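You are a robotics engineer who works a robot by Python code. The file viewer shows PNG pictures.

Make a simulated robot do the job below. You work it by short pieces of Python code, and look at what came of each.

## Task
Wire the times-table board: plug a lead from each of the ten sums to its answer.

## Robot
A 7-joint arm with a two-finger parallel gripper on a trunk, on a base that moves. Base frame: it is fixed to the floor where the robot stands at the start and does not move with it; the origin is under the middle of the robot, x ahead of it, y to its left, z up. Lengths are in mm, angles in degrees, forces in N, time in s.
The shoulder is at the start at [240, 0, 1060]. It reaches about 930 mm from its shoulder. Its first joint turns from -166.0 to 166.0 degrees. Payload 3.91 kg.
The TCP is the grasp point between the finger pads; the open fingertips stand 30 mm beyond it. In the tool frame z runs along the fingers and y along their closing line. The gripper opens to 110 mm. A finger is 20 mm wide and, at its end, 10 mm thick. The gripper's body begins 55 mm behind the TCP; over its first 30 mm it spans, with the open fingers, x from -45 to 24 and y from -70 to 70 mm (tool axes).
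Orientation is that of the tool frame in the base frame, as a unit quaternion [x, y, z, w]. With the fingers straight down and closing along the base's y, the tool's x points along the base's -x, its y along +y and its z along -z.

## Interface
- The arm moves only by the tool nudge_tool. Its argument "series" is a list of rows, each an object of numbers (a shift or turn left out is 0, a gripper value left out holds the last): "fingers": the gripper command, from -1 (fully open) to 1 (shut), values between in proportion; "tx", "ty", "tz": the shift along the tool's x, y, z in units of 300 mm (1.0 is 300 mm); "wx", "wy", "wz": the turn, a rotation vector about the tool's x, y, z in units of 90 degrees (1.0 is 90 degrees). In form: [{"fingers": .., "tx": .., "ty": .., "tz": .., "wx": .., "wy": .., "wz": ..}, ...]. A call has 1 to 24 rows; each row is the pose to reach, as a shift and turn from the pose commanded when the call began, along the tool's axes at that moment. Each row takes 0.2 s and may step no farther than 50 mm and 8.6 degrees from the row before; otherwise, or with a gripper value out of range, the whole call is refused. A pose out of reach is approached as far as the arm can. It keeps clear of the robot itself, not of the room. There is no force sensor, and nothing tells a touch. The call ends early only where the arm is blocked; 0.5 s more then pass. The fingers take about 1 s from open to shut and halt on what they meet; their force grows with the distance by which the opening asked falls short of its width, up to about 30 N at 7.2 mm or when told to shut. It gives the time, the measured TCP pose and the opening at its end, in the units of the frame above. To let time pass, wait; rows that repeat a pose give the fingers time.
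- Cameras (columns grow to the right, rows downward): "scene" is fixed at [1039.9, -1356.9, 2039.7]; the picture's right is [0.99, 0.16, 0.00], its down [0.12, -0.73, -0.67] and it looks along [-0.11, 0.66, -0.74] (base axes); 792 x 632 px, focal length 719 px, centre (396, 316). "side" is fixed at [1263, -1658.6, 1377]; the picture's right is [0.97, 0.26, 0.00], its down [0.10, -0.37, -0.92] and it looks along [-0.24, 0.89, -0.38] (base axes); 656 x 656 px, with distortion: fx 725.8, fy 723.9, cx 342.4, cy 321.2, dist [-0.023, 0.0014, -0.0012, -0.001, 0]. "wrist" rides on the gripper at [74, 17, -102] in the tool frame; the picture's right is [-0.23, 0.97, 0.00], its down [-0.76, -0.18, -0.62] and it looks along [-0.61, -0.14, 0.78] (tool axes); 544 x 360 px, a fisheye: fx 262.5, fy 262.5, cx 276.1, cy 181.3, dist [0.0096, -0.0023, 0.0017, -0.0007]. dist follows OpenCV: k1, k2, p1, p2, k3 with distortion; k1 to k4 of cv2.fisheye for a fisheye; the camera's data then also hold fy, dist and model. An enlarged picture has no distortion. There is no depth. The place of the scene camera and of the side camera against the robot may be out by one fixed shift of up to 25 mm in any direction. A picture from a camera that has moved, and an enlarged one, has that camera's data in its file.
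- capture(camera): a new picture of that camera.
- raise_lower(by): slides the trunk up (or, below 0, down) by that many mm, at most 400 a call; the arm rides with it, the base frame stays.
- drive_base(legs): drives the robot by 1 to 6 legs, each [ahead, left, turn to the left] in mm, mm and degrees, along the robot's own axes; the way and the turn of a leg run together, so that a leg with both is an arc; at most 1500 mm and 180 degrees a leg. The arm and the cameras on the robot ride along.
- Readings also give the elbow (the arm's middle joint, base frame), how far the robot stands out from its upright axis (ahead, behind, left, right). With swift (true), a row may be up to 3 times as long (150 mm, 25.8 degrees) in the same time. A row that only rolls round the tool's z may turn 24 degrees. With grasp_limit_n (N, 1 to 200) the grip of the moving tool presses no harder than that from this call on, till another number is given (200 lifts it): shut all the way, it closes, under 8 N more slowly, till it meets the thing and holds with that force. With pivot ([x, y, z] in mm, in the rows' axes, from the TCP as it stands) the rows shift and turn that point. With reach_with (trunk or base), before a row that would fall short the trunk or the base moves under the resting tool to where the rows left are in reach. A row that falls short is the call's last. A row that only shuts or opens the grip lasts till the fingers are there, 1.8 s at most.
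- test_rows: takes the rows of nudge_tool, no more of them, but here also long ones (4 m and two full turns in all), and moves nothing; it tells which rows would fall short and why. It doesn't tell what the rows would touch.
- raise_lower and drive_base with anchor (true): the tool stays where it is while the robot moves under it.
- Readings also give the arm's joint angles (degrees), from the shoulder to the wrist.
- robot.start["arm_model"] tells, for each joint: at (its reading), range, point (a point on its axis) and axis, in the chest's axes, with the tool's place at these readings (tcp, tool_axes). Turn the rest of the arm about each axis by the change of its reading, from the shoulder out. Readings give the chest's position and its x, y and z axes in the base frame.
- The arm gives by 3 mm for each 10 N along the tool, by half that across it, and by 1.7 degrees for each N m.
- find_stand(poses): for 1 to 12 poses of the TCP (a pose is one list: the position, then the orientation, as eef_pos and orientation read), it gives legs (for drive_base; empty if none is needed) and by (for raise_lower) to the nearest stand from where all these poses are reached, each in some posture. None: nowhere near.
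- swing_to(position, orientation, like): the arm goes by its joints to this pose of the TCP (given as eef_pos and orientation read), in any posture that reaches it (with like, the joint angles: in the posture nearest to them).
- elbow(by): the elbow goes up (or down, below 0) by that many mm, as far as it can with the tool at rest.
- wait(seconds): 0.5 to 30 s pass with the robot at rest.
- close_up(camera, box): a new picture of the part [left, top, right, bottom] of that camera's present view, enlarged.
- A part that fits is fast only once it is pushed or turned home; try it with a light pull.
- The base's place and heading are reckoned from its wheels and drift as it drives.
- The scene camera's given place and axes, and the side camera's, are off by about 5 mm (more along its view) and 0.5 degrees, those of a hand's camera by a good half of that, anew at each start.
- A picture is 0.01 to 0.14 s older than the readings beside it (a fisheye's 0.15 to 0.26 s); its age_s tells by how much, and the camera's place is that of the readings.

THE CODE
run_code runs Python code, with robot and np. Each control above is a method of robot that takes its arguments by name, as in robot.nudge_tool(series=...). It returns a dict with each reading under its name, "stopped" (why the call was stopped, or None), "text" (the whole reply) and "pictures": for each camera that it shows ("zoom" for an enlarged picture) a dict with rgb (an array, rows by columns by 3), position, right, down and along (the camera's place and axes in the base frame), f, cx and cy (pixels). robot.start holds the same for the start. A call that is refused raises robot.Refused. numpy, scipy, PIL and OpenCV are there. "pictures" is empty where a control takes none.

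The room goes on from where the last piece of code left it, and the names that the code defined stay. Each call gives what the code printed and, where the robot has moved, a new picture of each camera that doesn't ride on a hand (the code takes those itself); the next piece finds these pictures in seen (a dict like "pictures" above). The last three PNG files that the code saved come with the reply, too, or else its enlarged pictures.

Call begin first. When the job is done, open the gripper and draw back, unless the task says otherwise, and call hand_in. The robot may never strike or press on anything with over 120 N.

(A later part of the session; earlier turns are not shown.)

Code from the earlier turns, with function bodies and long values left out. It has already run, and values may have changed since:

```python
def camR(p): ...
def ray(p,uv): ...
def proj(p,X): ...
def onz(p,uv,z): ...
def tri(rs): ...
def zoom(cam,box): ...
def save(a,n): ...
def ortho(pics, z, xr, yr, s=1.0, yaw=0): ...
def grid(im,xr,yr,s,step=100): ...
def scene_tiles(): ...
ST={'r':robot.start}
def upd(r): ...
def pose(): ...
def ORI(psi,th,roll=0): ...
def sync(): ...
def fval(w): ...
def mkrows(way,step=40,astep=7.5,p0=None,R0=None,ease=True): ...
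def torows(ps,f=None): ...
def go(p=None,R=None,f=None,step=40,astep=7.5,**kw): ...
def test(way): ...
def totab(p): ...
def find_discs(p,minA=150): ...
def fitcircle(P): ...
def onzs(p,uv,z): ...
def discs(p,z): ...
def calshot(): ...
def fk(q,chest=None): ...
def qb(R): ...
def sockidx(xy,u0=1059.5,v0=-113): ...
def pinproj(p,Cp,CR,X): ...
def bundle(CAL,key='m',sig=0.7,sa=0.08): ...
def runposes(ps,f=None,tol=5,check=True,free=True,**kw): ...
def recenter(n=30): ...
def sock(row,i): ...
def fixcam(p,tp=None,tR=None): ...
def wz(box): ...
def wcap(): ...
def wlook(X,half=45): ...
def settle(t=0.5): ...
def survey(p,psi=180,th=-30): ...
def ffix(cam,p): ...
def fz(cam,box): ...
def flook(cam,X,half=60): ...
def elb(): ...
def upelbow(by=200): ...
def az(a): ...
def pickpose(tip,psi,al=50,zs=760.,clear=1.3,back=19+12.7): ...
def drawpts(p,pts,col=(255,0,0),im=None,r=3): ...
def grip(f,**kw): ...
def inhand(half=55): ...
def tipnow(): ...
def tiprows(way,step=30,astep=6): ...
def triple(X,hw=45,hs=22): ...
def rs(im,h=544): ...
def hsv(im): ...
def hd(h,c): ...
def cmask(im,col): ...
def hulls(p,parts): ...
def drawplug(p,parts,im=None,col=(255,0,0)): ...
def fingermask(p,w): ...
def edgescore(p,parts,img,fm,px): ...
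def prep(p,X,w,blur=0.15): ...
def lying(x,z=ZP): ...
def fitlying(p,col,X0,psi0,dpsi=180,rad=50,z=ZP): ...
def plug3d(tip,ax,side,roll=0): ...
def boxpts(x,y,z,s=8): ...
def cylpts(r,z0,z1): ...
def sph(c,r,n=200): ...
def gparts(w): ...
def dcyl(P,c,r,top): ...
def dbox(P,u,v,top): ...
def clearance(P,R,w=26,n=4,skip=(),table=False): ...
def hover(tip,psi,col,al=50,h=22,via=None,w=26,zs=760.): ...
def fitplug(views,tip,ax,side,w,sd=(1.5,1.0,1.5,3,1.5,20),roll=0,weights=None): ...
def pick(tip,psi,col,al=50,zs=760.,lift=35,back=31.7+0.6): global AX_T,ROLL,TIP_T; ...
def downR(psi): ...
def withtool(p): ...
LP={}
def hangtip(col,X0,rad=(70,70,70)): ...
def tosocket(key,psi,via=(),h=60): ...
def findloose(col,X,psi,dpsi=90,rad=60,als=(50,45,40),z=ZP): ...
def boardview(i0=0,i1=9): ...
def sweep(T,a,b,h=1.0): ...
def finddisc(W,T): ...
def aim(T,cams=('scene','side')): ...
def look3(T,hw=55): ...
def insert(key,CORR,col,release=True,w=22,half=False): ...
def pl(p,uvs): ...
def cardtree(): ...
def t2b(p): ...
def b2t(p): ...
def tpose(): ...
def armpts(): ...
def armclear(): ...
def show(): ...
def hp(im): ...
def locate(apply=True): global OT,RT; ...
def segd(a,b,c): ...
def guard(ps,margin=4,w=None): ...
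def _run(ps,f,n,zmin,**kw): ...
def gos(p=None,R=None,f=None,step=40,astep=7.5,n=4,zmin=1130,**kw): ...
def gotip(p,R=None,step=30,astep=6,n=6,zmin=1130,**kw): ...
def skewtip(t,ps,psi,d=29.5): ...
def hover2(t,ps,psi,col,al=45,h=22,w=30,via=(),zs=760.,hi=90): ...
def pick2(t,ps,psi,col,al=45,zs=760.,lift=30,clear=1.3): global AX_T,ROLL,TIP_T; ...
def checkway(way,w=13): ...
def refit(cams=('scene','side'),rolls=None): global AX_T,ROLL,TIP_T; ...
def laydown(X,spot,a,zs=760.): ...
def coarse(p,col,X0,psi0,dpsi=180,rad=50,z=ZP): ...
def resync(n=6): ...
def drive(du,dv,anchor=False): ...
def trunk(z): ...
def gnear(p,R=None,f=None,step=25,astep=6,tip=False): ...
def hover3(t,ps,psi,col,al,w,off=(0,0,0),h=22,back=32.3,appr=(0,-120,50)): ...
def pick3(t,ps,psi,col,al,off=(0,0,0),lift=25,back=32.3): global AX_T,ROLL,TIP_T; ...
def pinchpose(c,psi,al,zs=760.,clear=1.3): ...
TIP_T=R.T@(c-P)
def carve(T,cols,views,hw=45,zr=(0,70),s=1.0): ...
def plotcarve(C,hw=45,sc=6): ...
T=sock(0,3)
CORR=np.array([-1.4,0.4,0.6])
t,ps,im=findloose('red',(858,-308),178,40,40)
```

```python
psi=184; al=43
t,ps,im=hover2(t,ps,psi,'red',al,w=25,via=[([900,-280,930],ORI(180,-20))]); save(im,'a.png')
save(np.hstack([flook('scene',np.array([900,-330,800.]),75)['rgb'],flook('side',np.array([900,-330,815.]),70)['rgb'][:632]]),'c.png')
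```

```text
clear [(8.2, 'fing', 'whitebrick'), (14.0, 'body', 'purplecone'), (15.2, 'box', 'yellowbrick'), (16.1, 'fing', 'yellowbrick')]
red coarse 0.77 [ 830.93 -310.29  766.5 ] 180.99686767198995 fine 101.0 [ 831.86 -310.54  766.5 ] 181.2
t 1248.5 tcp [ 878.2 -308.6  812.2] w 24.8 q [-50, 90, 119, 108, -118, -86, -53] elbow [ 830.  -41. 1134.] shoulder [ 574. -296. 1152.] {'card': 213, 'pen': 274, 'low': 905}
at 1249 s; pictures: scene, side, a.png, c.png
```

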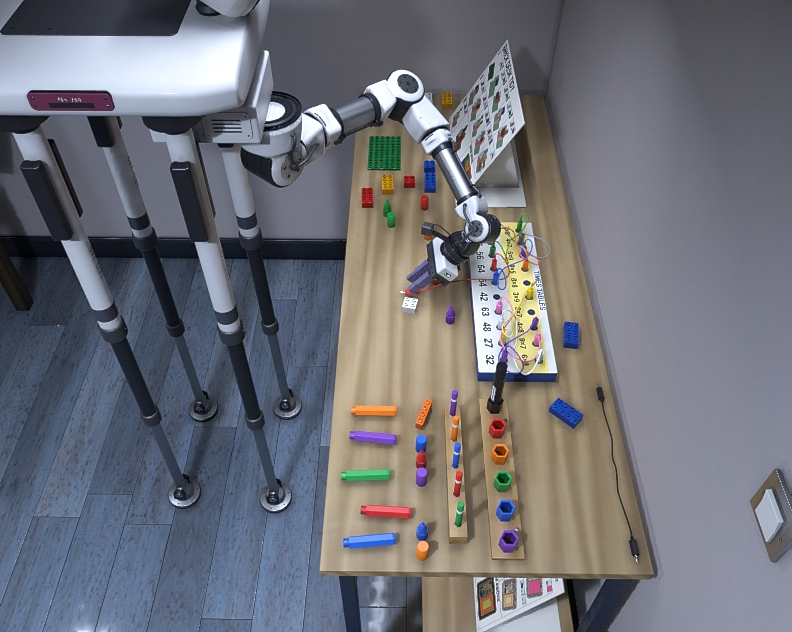

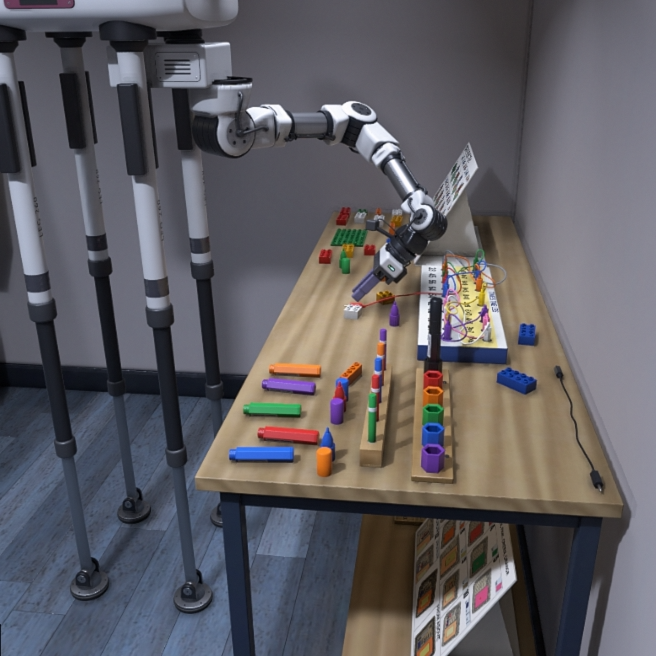

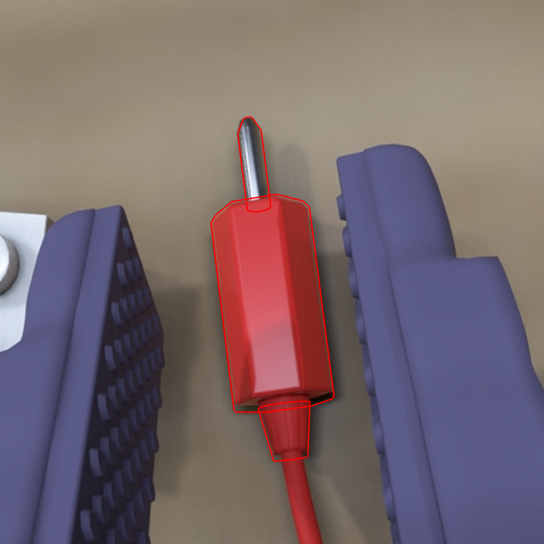

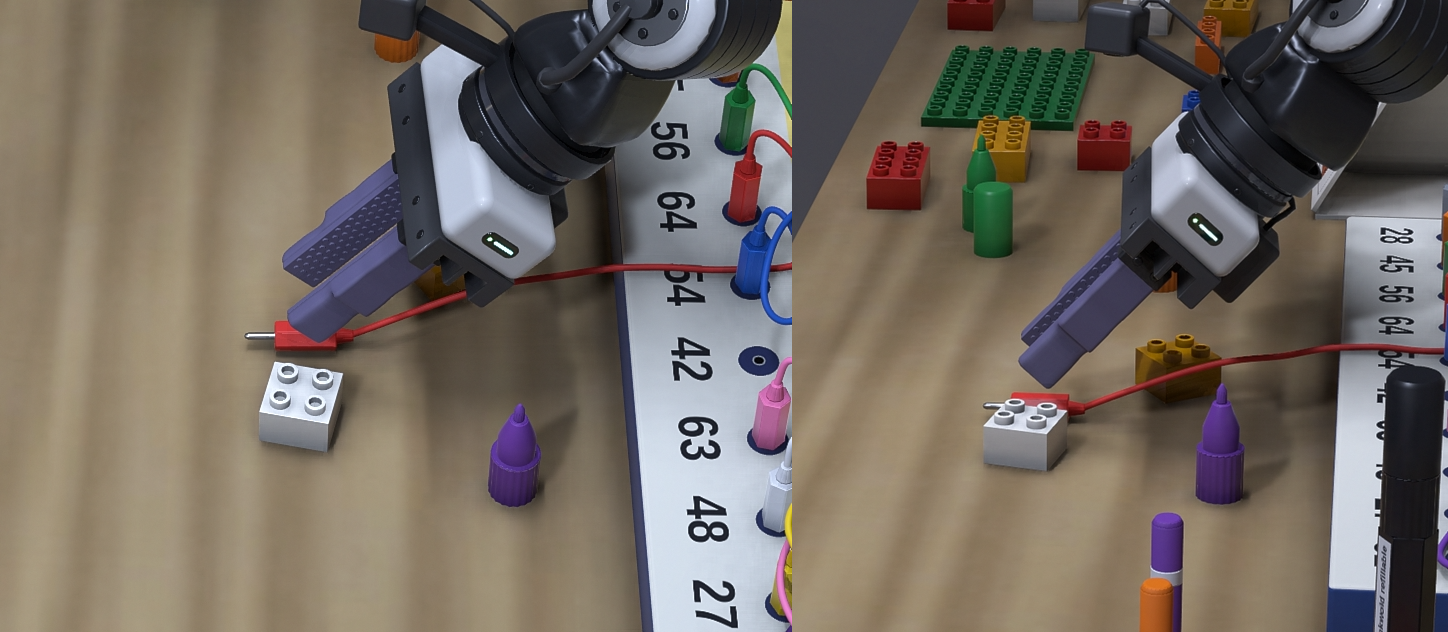

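```python
i1,i2=pick3(t,ps,psi,'red',al,back=32.8,lift=30); save(np.hstack([i1,i2]),'a.png')
T=sock(1,4)
way=[([900,-290,900],ORI(psi,-10)),([1045,-275,975],downR(180)),([1135,-295,940],downR(180)),(T+[0,0,75],downR(180))]
checkway(way)
for q in (150,165,180,195,210): 
    R=downR(q); print(q,clearance(T-[0,0,14]-R@TIP_T,R,22,skip=('board',)))
for p,R in way: gotip(p,R,step=20)
settle(); save(look3(T,70),'c.png'); save(boardview(1,6),'b.png'); show()
```

```text
red coarse 0.81 [ 831.06 -310.55  766.5 ] 181.15773837075912 fine 101.5 [ 832.02 -310.56  766.5 ] 181.1
down e [ 0.05 -0.22  0.64] plug moved [ 0.15 -0.02  0.  ] -0.1 {'card': 209, 'pen': 271, 'low': 883}
w 13.1
  fit [ -0.05   0.13   0.51   0.92  -0.83 -15.45] score 43.7
held [17.36 -0.31 48.45] [ 0.74 -0.01  0.67] w 13.1
[ 900 -290  900] (33.5, 'fing', 'whitebrick') rear [ 943. -286.  927.]
[1045 -275  975] (136.8, 'fing', 'purplecone') rear [1045. -275. 1026.]
[1135 -295  940] (125.1, 'fing', 'plug13') rear [1135. -295.  991.]
[1137. -305.  871.] (59.6, 'fing', 'plug15') rear [1137. -305.  922.]
every row is in reach
150 [(6.1, 'fing', 'plug13'), (10.1, 'fing', 'plug04'), (12.4, 'body', 'plug03'), (13.9, 'body', 'plug04')]
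165 [(10.9, 'fing', 'plug13'), (12.1, 'body', 'plug04'), (12.6, 'fing', 'plug04'), (12.7, 'body', 'plug03')]
180 [(12.4, 'body', 'plug04'), (13.1, 'body', 'plug03'), (14.9, 'fing', 'plug15'), (15.6, 'fing', 'plug13')]
195 [(10.1, 'fing', 'plug15'), (12.7, 'body', 'plug04'), (13.0, 'fing', 'plug04'), (14.5, 'body', 'plug06')]
210 [(5.3, 'fing', 'plug15'), (11.3, 'fing', 'plug04'), (14.9, 'body', 'plug04'), (18.4, 'cam', 'purplecone')]
t 1261.5 tcp [1112.1 -305.6  916.4] w 13.1 q [-59, 92, 106, 125, -33, -64, -84] elbow [ 787.   -6. 1143.] shoulder [ 574. -297. 1144.] {'card': 258, 'pen': 295, 'low': 997}
at 1262 s; pictures: scene, side, a.png, c.png, b.png
```

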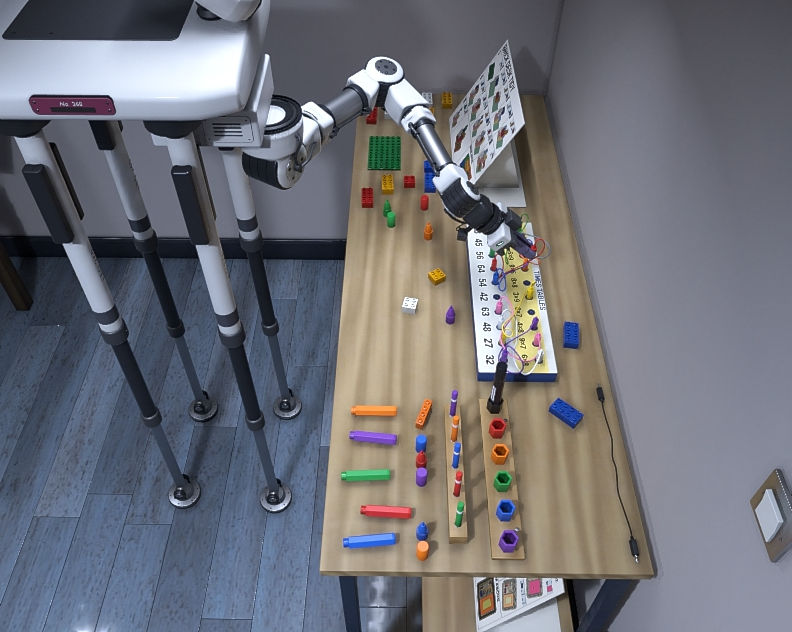

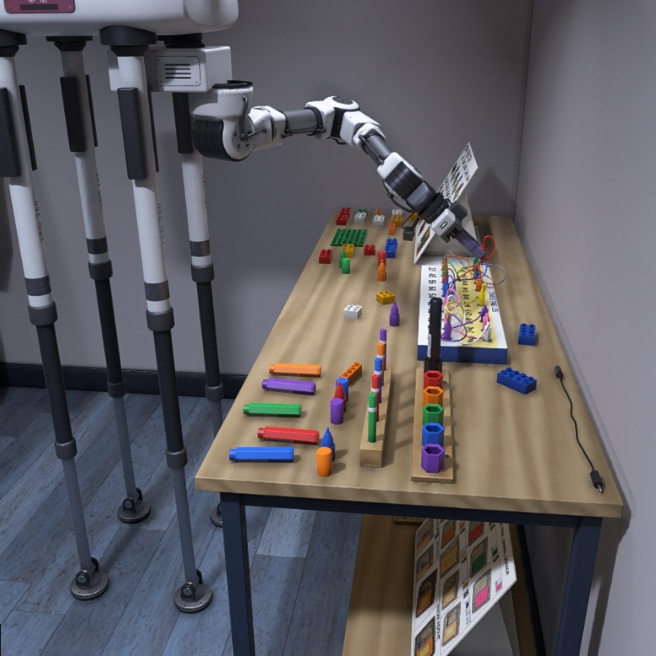

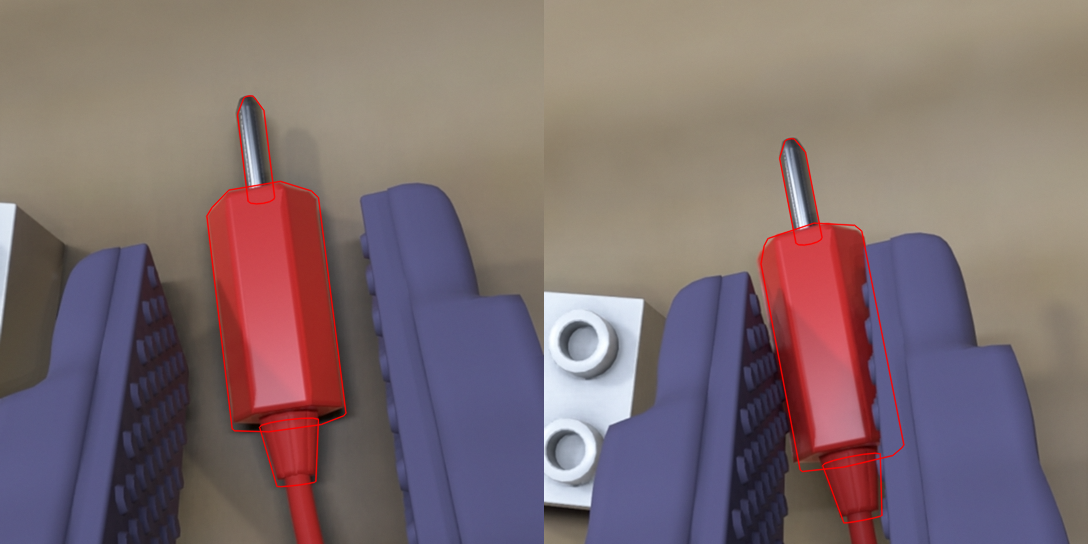

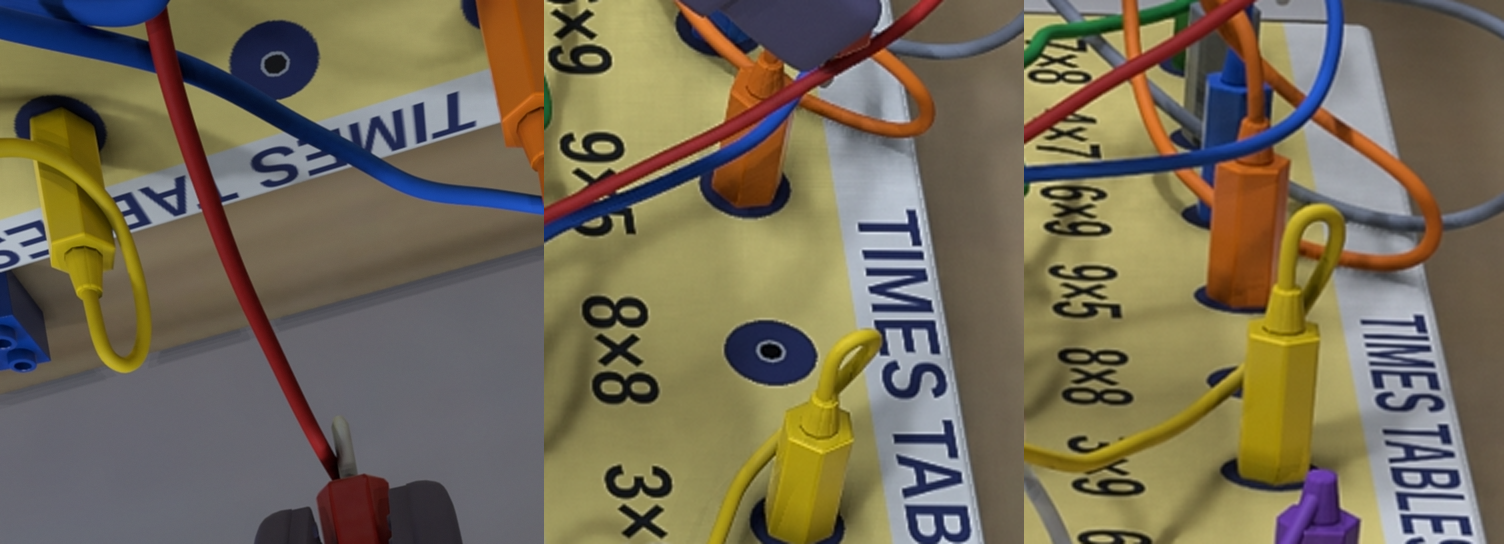

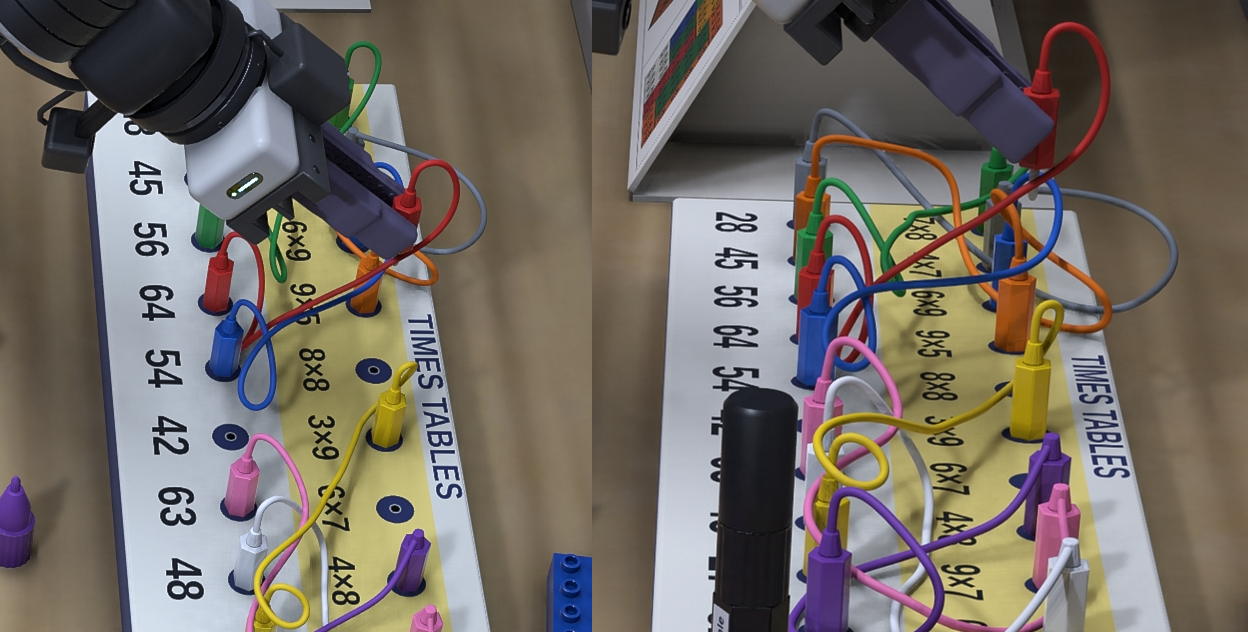

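```python
gotip(T+[0,0,60],downR(163),step=10); gotip(T+[0,0,30],step=10); settle(); a=look3(T)
gotip(T+[0,0,8],step=8); settle(); b=look3(T); save(np.vstack([a,b]),'a.png'); show()
```

```text
t 1265.6 tcp [1113.7 -298.   850.5] w 13.1 q [-64, 88, 114, 120, -28, -42, -69] elbow [ 762.   14. 1114.] shoulder [ 574. -298. 1138.] {'card': 218, 'pen': 324, 'low': 928}
at 1266 s; pictures: scene, side, a.png
```

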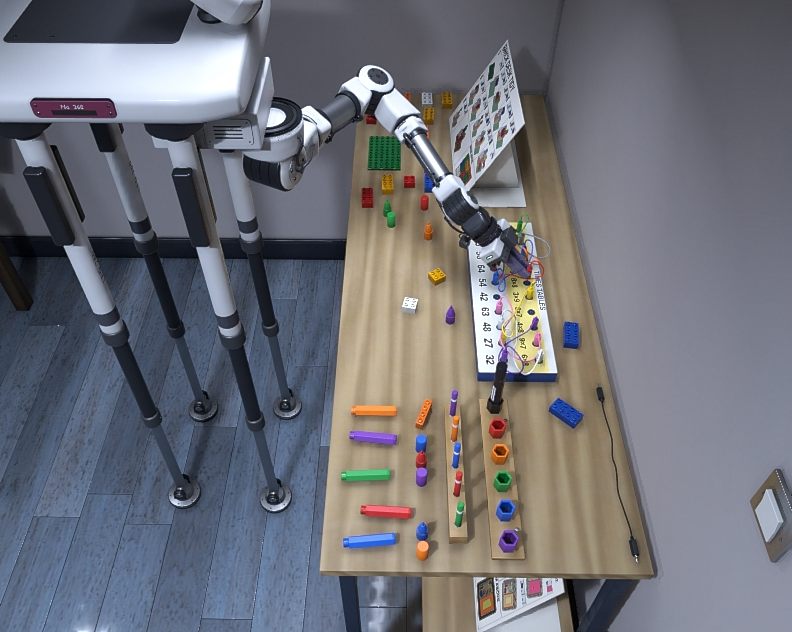

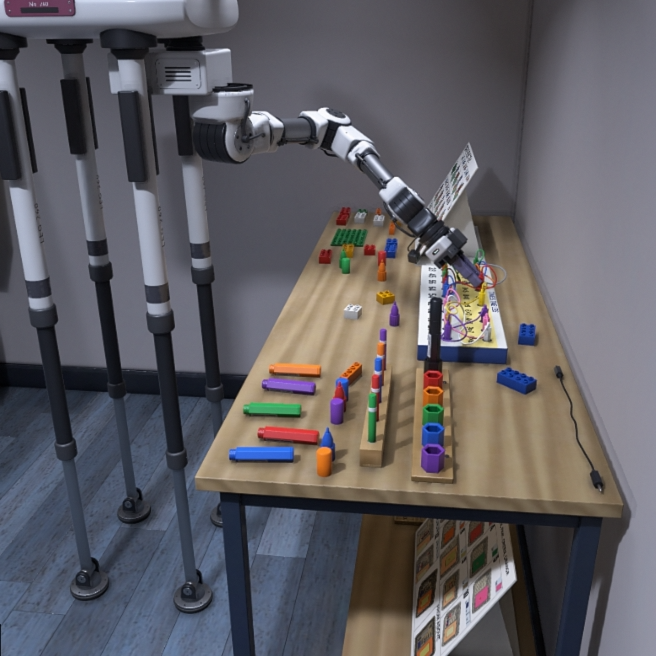

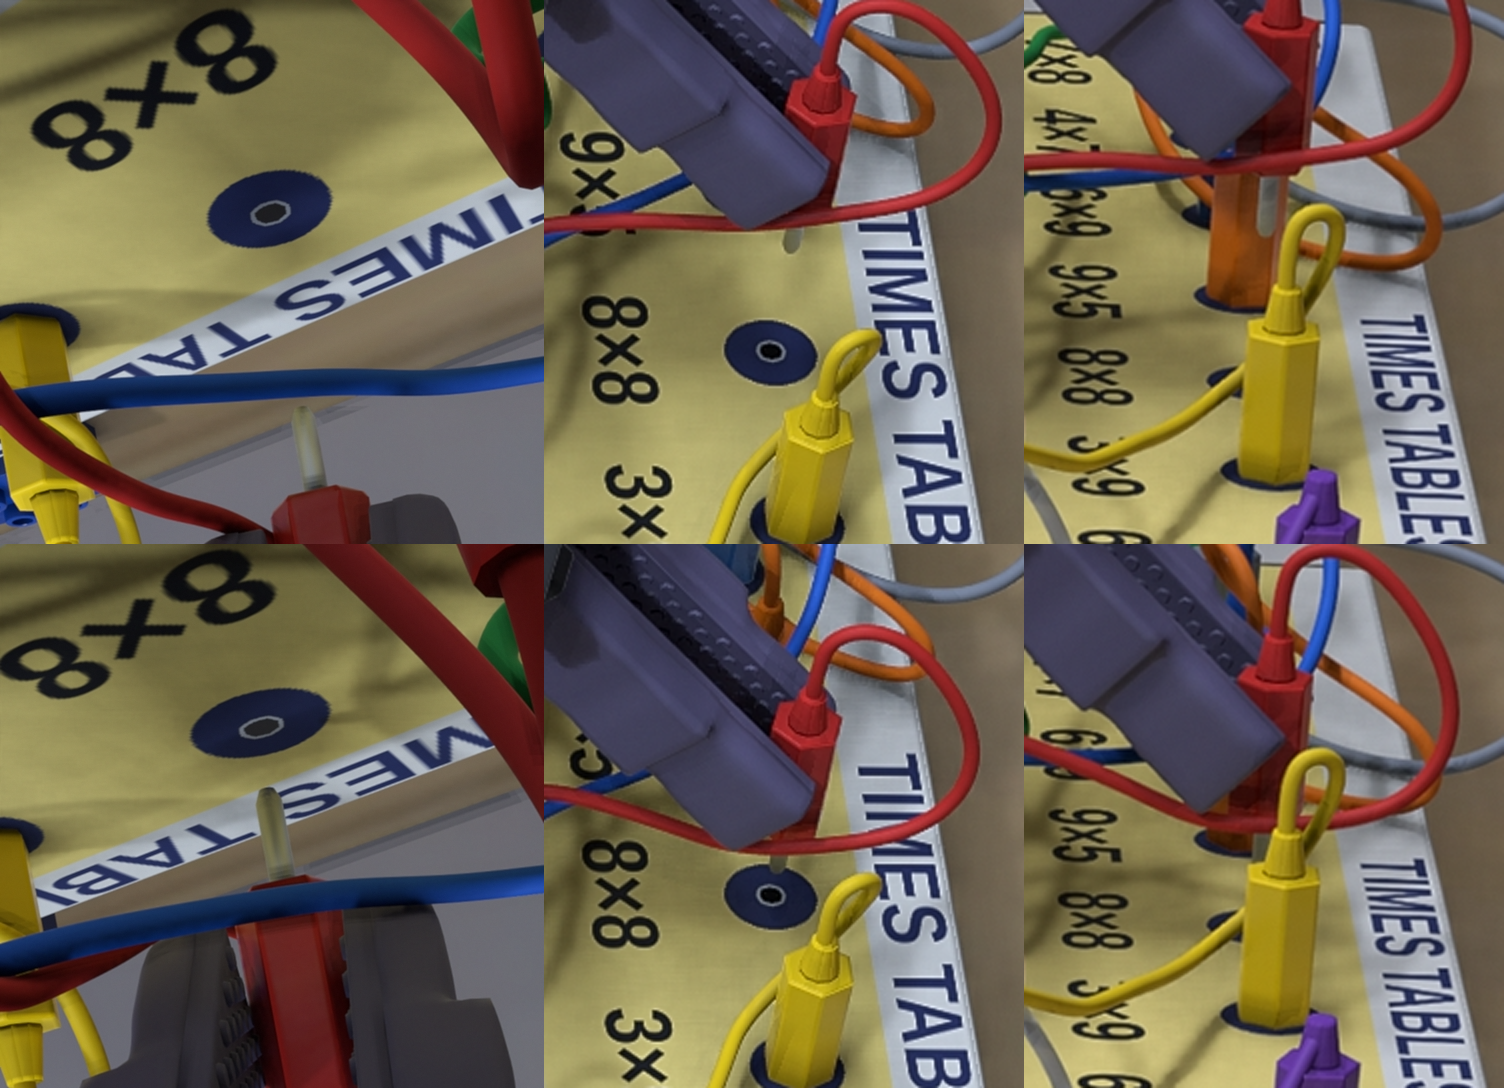

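```python
gotip(T+[0,0,5],step=4); CORR,im=aim(T); save(im,'a.png'); print(CORR)
assert np.abs(CORR).max()<3
insert((1,4),CORR,'red',release=False); save(look3(T,50),'b.png')
```

```text
fit [-0.29  0.63 -0.24  1.92 -0.93  4.3 ] score 101.8
disc 0.81 [-0.1  -1.03  0.67] tip-T [-1.24 -0.53  5.99] pred [0. 0. 5.] axis [-0.04 -0.01 -1.  ]
[-1.24 -0.53  0.99]
insert (1, 4) [(-4, 1.5), (-10, 2.4), (-17, 3.5), (-19.5, 5.8), ('pull', -1.0, 'rose', 0.4)] w 13.1
at 1275 s; pictures: scene, side, a.png, b.png
```

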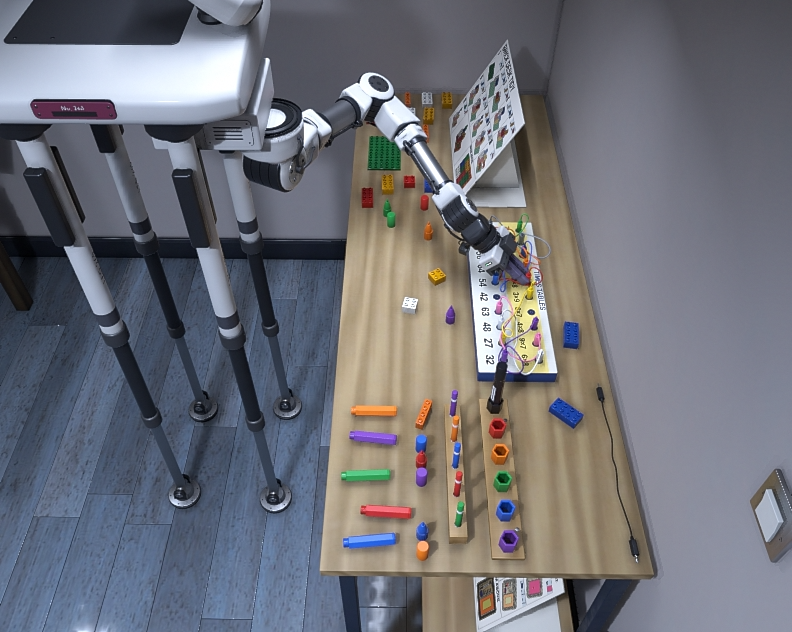

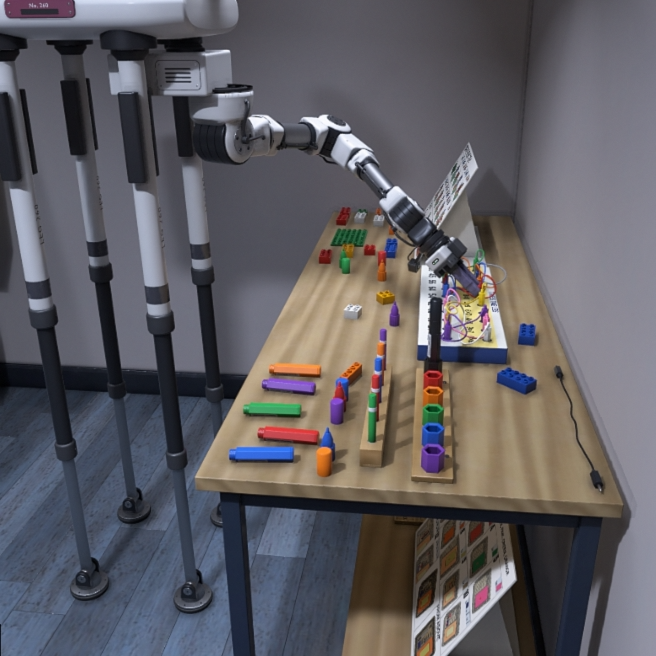

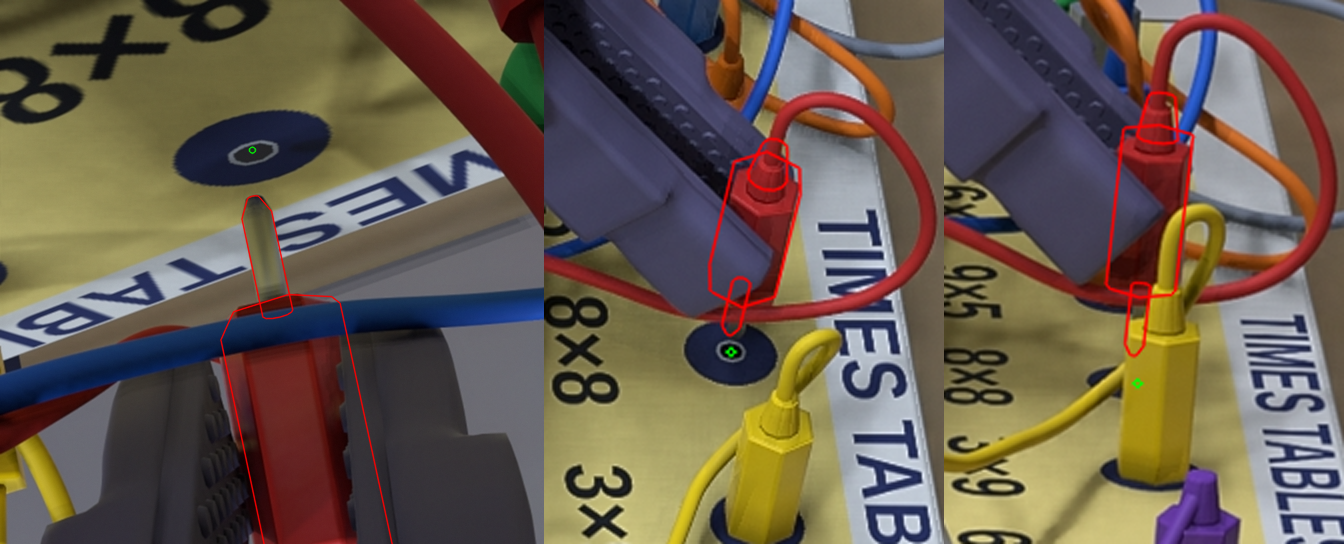

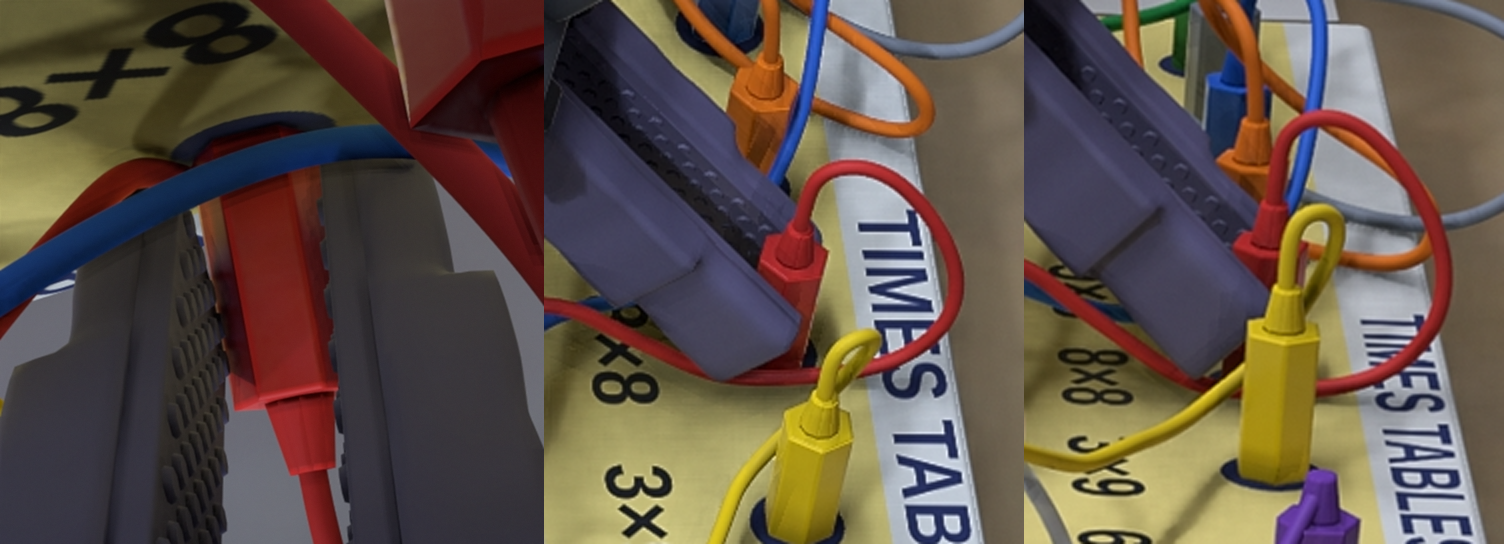

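```python
grip(fval(21)); go(ST['cp']-ST['cR'][:,2]*45,step=10,free=False); settle()
a=look3(T,55)
go(ST['cp']-ST['cR'][:,2]*30+[0,0,50],step=20)
gos([900,-330,1000],ORI(150,5)); settle()
save(a,'a.png'); save(boardview(2,8),'b.png'); show()
save(np.hstack([flook('scene',np.array([1160,-700,800.]),150)['rgb'],flook('side',np.array([1160,-700,820.]),150)['rgb'][:632]]),'c.png')
```

```text
t 1281.6 tcp [ 900.1 -329.5  999.8] w 21.2 q [-68, 108, 83, 139, -104, -77, -41] elbow [ 734.    6. 1255.] shoulder [ 575. -297. 1133.] {'card': 365, 'pen': 383, 'low': 1075}
at 1282 s; pictures: scene, side, a.png, b.png, c.png
```

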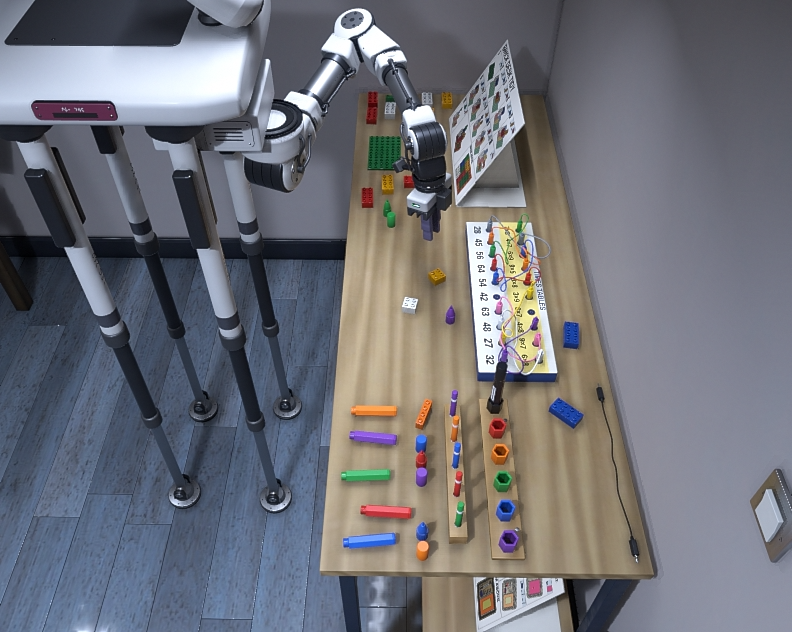

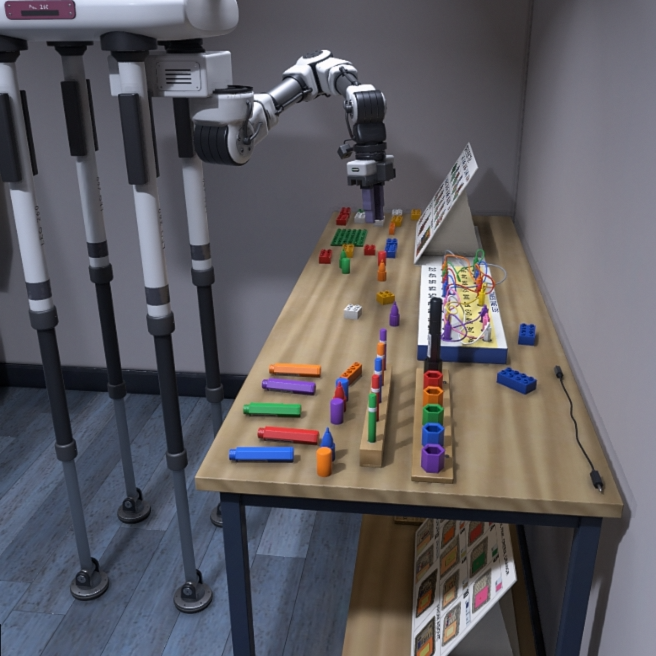

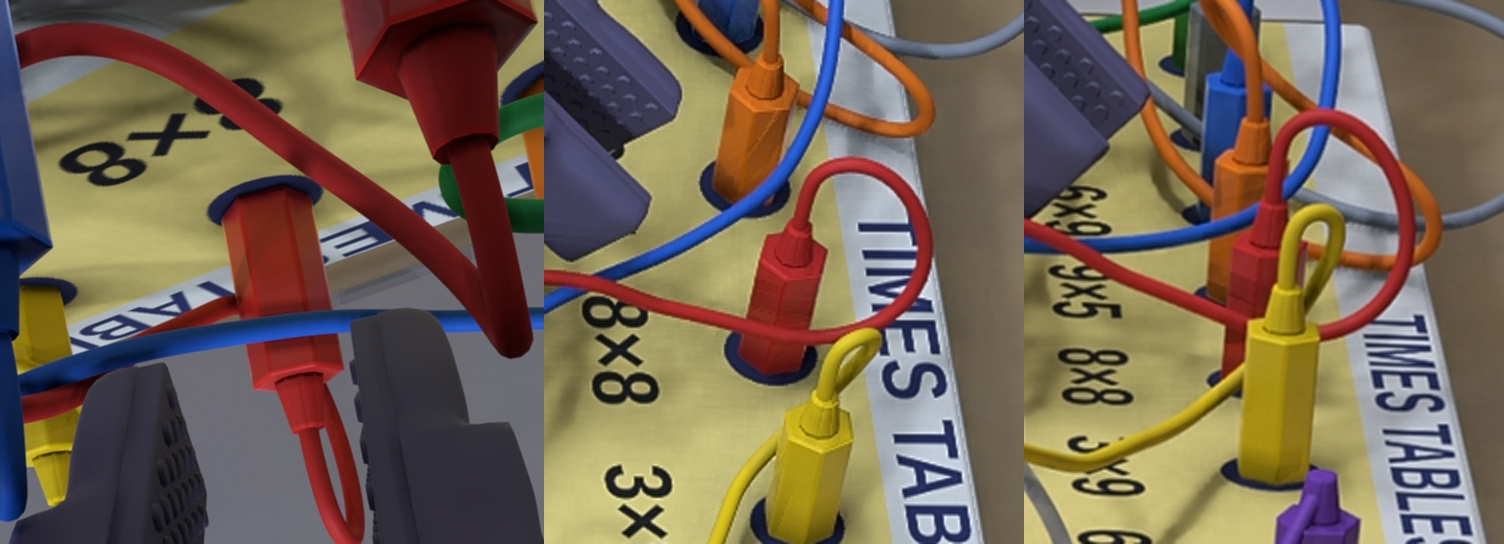

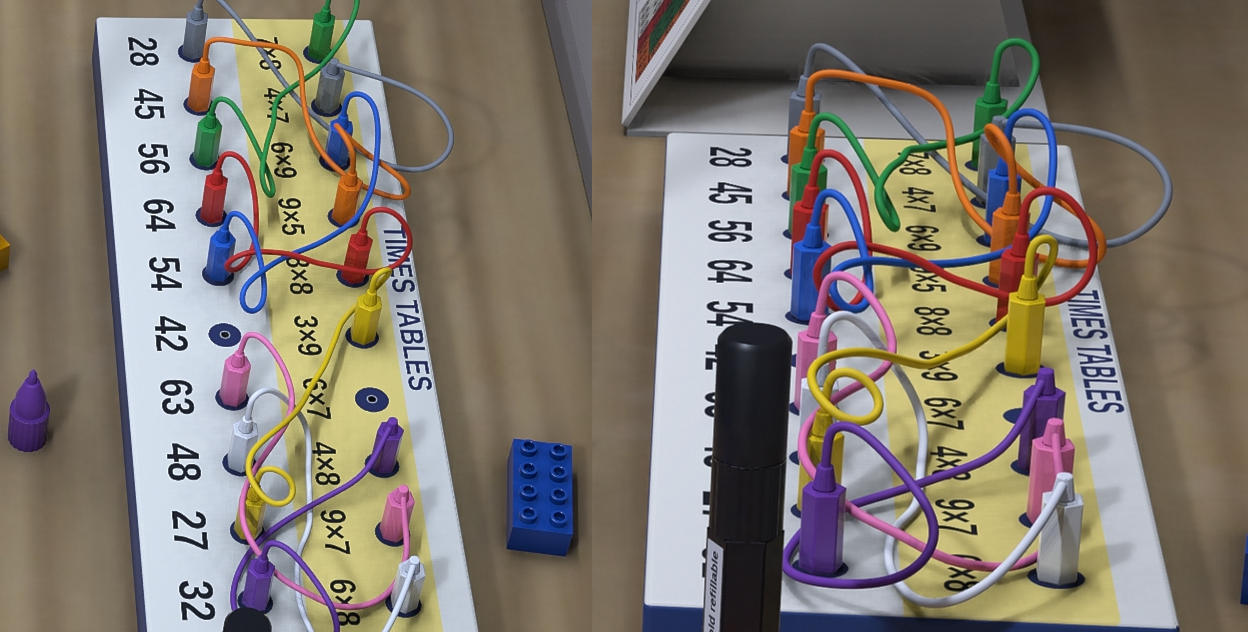

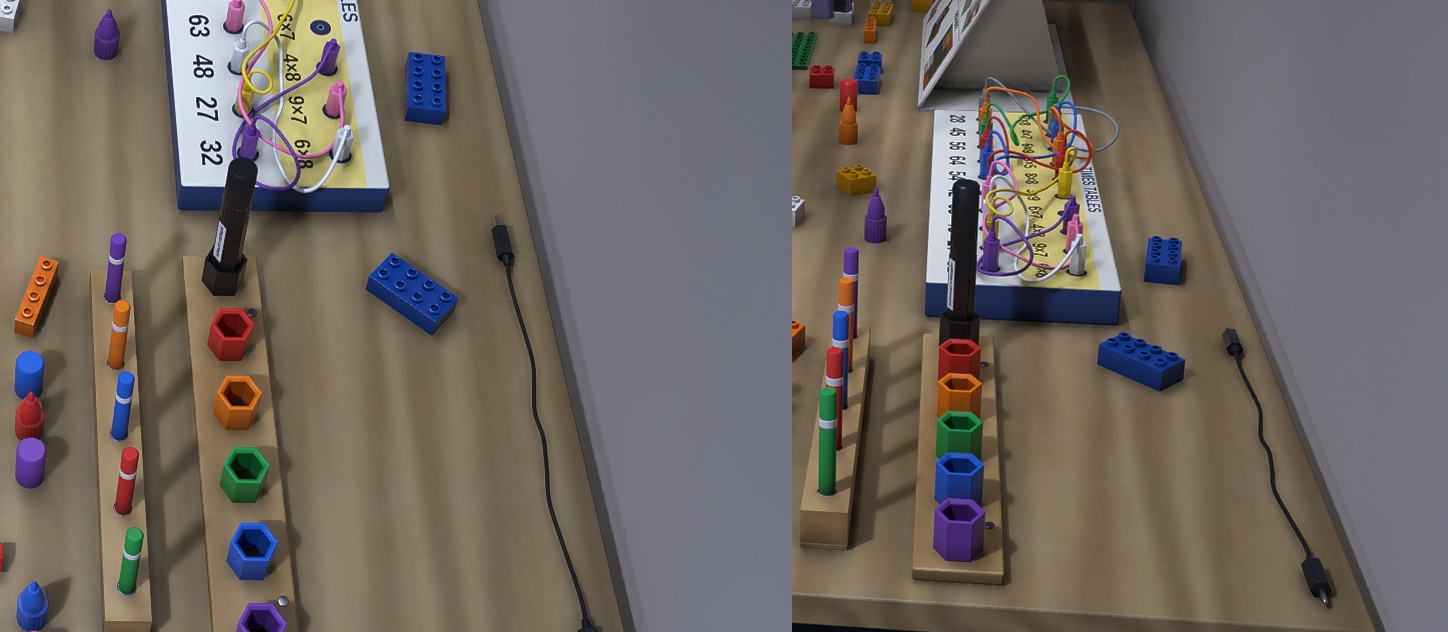

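```python
t,ps=LP['blackL']
for psi in (40,45,50,55,60):
    for al in (38,42,46):
        P,R=pickpose(skewtip(t,ps,psi),psi,al,back=32.8)
        print(psi,al,clearance(P,R,36,4),np.round(P-R[:,2]*205))
gos([900,-200,1050],ORI(180,0))
drive(0,-250); show()
```

```text
40 38 [(13.9, 'fing', 'wall'), (18.5, 'body', 'wall'), (18.5, 'cam', 'wall'), (21.7, 'box', 'bluebrick2')] [1157. -698.  953.]
40 42 [(14.6, 'fing', 'wall'), (16.0, 'box', 'bluebrick2'), (23.2, 'body', 'wall'), (27.4, 'cam', 'wall')] [1147. -707.  943.]
40 46 [(10.2, 'box', 'bluebrick2'), (15.3, 'fing', 'wall'), (24.8, 'fing', 'bluebrick2'), (25.3, 'body', 'bluebrick2')] [1138. -715.  932.]
45 38 [(12.3, 'body', 'wall'), (12.8, 'fing', 'wall'), (16.4, 'cam', 'wall'), (21.7, 'box', 'bluebrick2')] [1166. -707.  953.]
45 42 [(13.4, 'fing', 'wall'), (16.0, 'box', 'bluebrick2'), (16.6, 'body', 'wall'), (24.6, 'cam', 'wall')] [1156. -717.  943.]
45 46 [(10.2, 'box', 'bluebrick2'), (14.1, 'fing', 'wall'), (20.8, 'body', 'wall'), (23.3, 'fing', 'bluebrick2')] [1148. -725.  932.]
50 38 [(6.3, 'body', 'wall'), (12.0, 'fing', 'wall'), (14.4, 'cam', 'wall'), (21.7, 'box', 'bluebrick2')] [1175. -716.  953.]
50 42 [(10.2, 'body', 'wall'), (12.5, 'fing', 'wall'), (16.0, 'box', 'bluebrick2'), (21.7, 'cam', 'wall')] [1166. -726.  943.]
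50 46 [(10.2, 'box', 'bluebrick2'), (13.2, 'fing', 'wall'), (14.0, 'body', 'wall'), (22.1, 'fing', 'bluebrick2')] [1158. -735.  932.]
55 38 [(0.6, 'body', 'wall'), (11.3, 'fing', 'wall'), (12.2, 'cam', 'wall'), (21.7, 'box', 'bluebrick2')] [1184. -723.  953.]
55 42 [(4.1, 'body', 'wall'), (11.8, 'fing', 'wall'), (16.0, 'box', 'bluebrick2'), (18.7, 'cam', 'wall')] [1177. -734.  943.]
55 46 [(7.5, 'body', 'wall'), (10.2, 'box', 'bluebrick2'), (12.4, 'fing', 'wall'), (20.4, 'fing', 'bluebrick2')] [1170. -744.  932.]
60 38 [(-4.8, 'body', 'wall'), (10.1, 'cam', 'wall'), (10.9, 'fing', 'wall'), (21.7, 'box', 'bluebrick2')] [1195. -730.  953.]
60 42 [(-1.7, 'body', 'wall'), (11.4, 'fing', 'wall'), (15.8, 'cam', 'wall'), (16.0, 'box', 'bluebrick2')] [1188. -741.  943.]
60 46 [(1.2, 'body', 'wall'), (10.2, 'box', 'bluebrick2'), (11.9, 'fing', 'wall'), (18.4, 'fing', 'bluebrick2')] [1182. -752.  932.]
drive None [412.6, -495.3, 8.3] tool moved [  -0.67 -257.48   -1.  ]
recenter 6 [ 0.79 -0.07  0.48] [-0.   -0.04  0.04] sd [0.3  0.51 0.57] [0.01 0.09 0.09]
t 1290.1 tcp [ 899.7 -455.6 1050.6] w 21.2 q [-86, 106, 76, 132, -111, -89, -47] elbow [ 631. -212. 1248.] shoulder [ 574. -552. 1137.] {'card': 500, 'pen': 338, 'low': 1079}
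at 1290 s; pictures: scene, side
```

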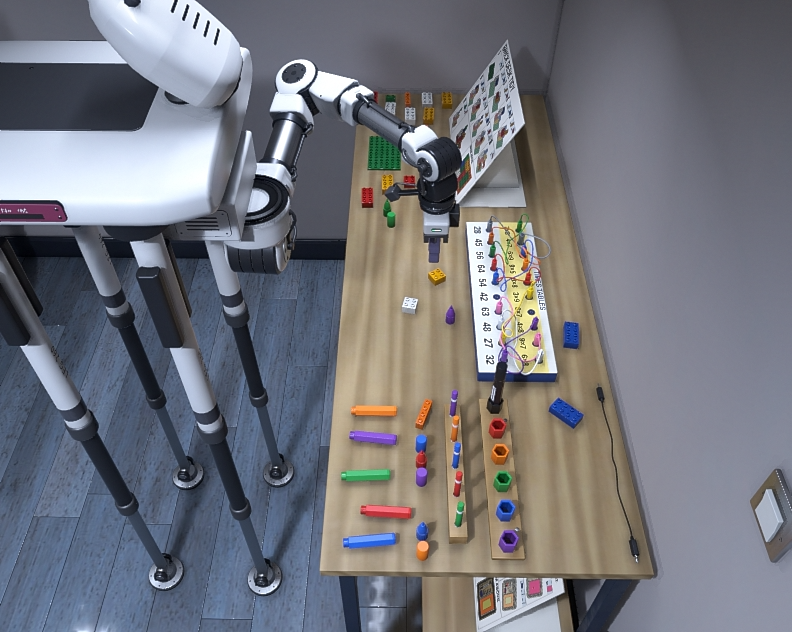

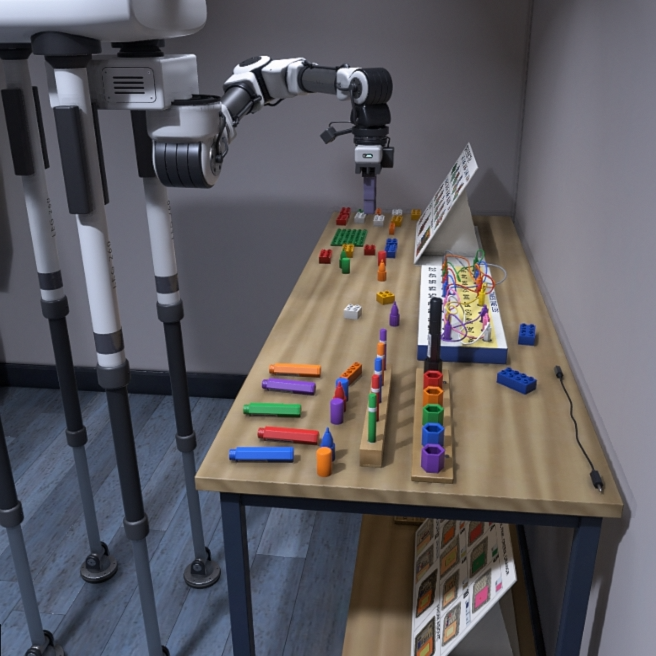

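```python
gos([985,-300,965],ORI(180,-2),f=fval(30)); O=locate(); O=locate(False); show()
psi,al=46,43
P,R=pickpose(skewtip(t,ps,psi),psi,al,back=32.8); print(P,clearance(P,R,36,4))
way=[([1050,-420,1050],ORI(115,0)),([1170,-560,1050],ORI(55,-15)),(P+[-20,0,130],R),(P+[0,0,25],R),(P,R)]
for k in range(1,len(way)+1): print(k,test(way[:k]))
```

```text
board seen off by [-1.28 -5.27  0.17] ncc 0.98
board seen off by [-0.02  0.04  0.01] ncc 0.97
t 1293.6 tcp [ 986.3 -294.4  965.5] w 29.9 q [-84, 98, 91, 106, -98, -89, -22] elbow [ 645. -191. 1186.] shoulder [ 575. -546. 1138.] {'card': 315, 'pen': 358, 'low': 1080} 
[1253.16 -620.11  790.06] [(13.4, 'fing', 'wall'), (14.6, 'box', 'bluebrick2'), (16.4, 'body', 'wall'), (26.0, 'cam', 'wall')]
1 every row is in reach
2 every row is in reach
3 every row is in reach
4 every row is in reach
5 every row is in reach
at 1294 s; pictures: scene, side, 2678_zoom.png, 2680_zoom.png
```

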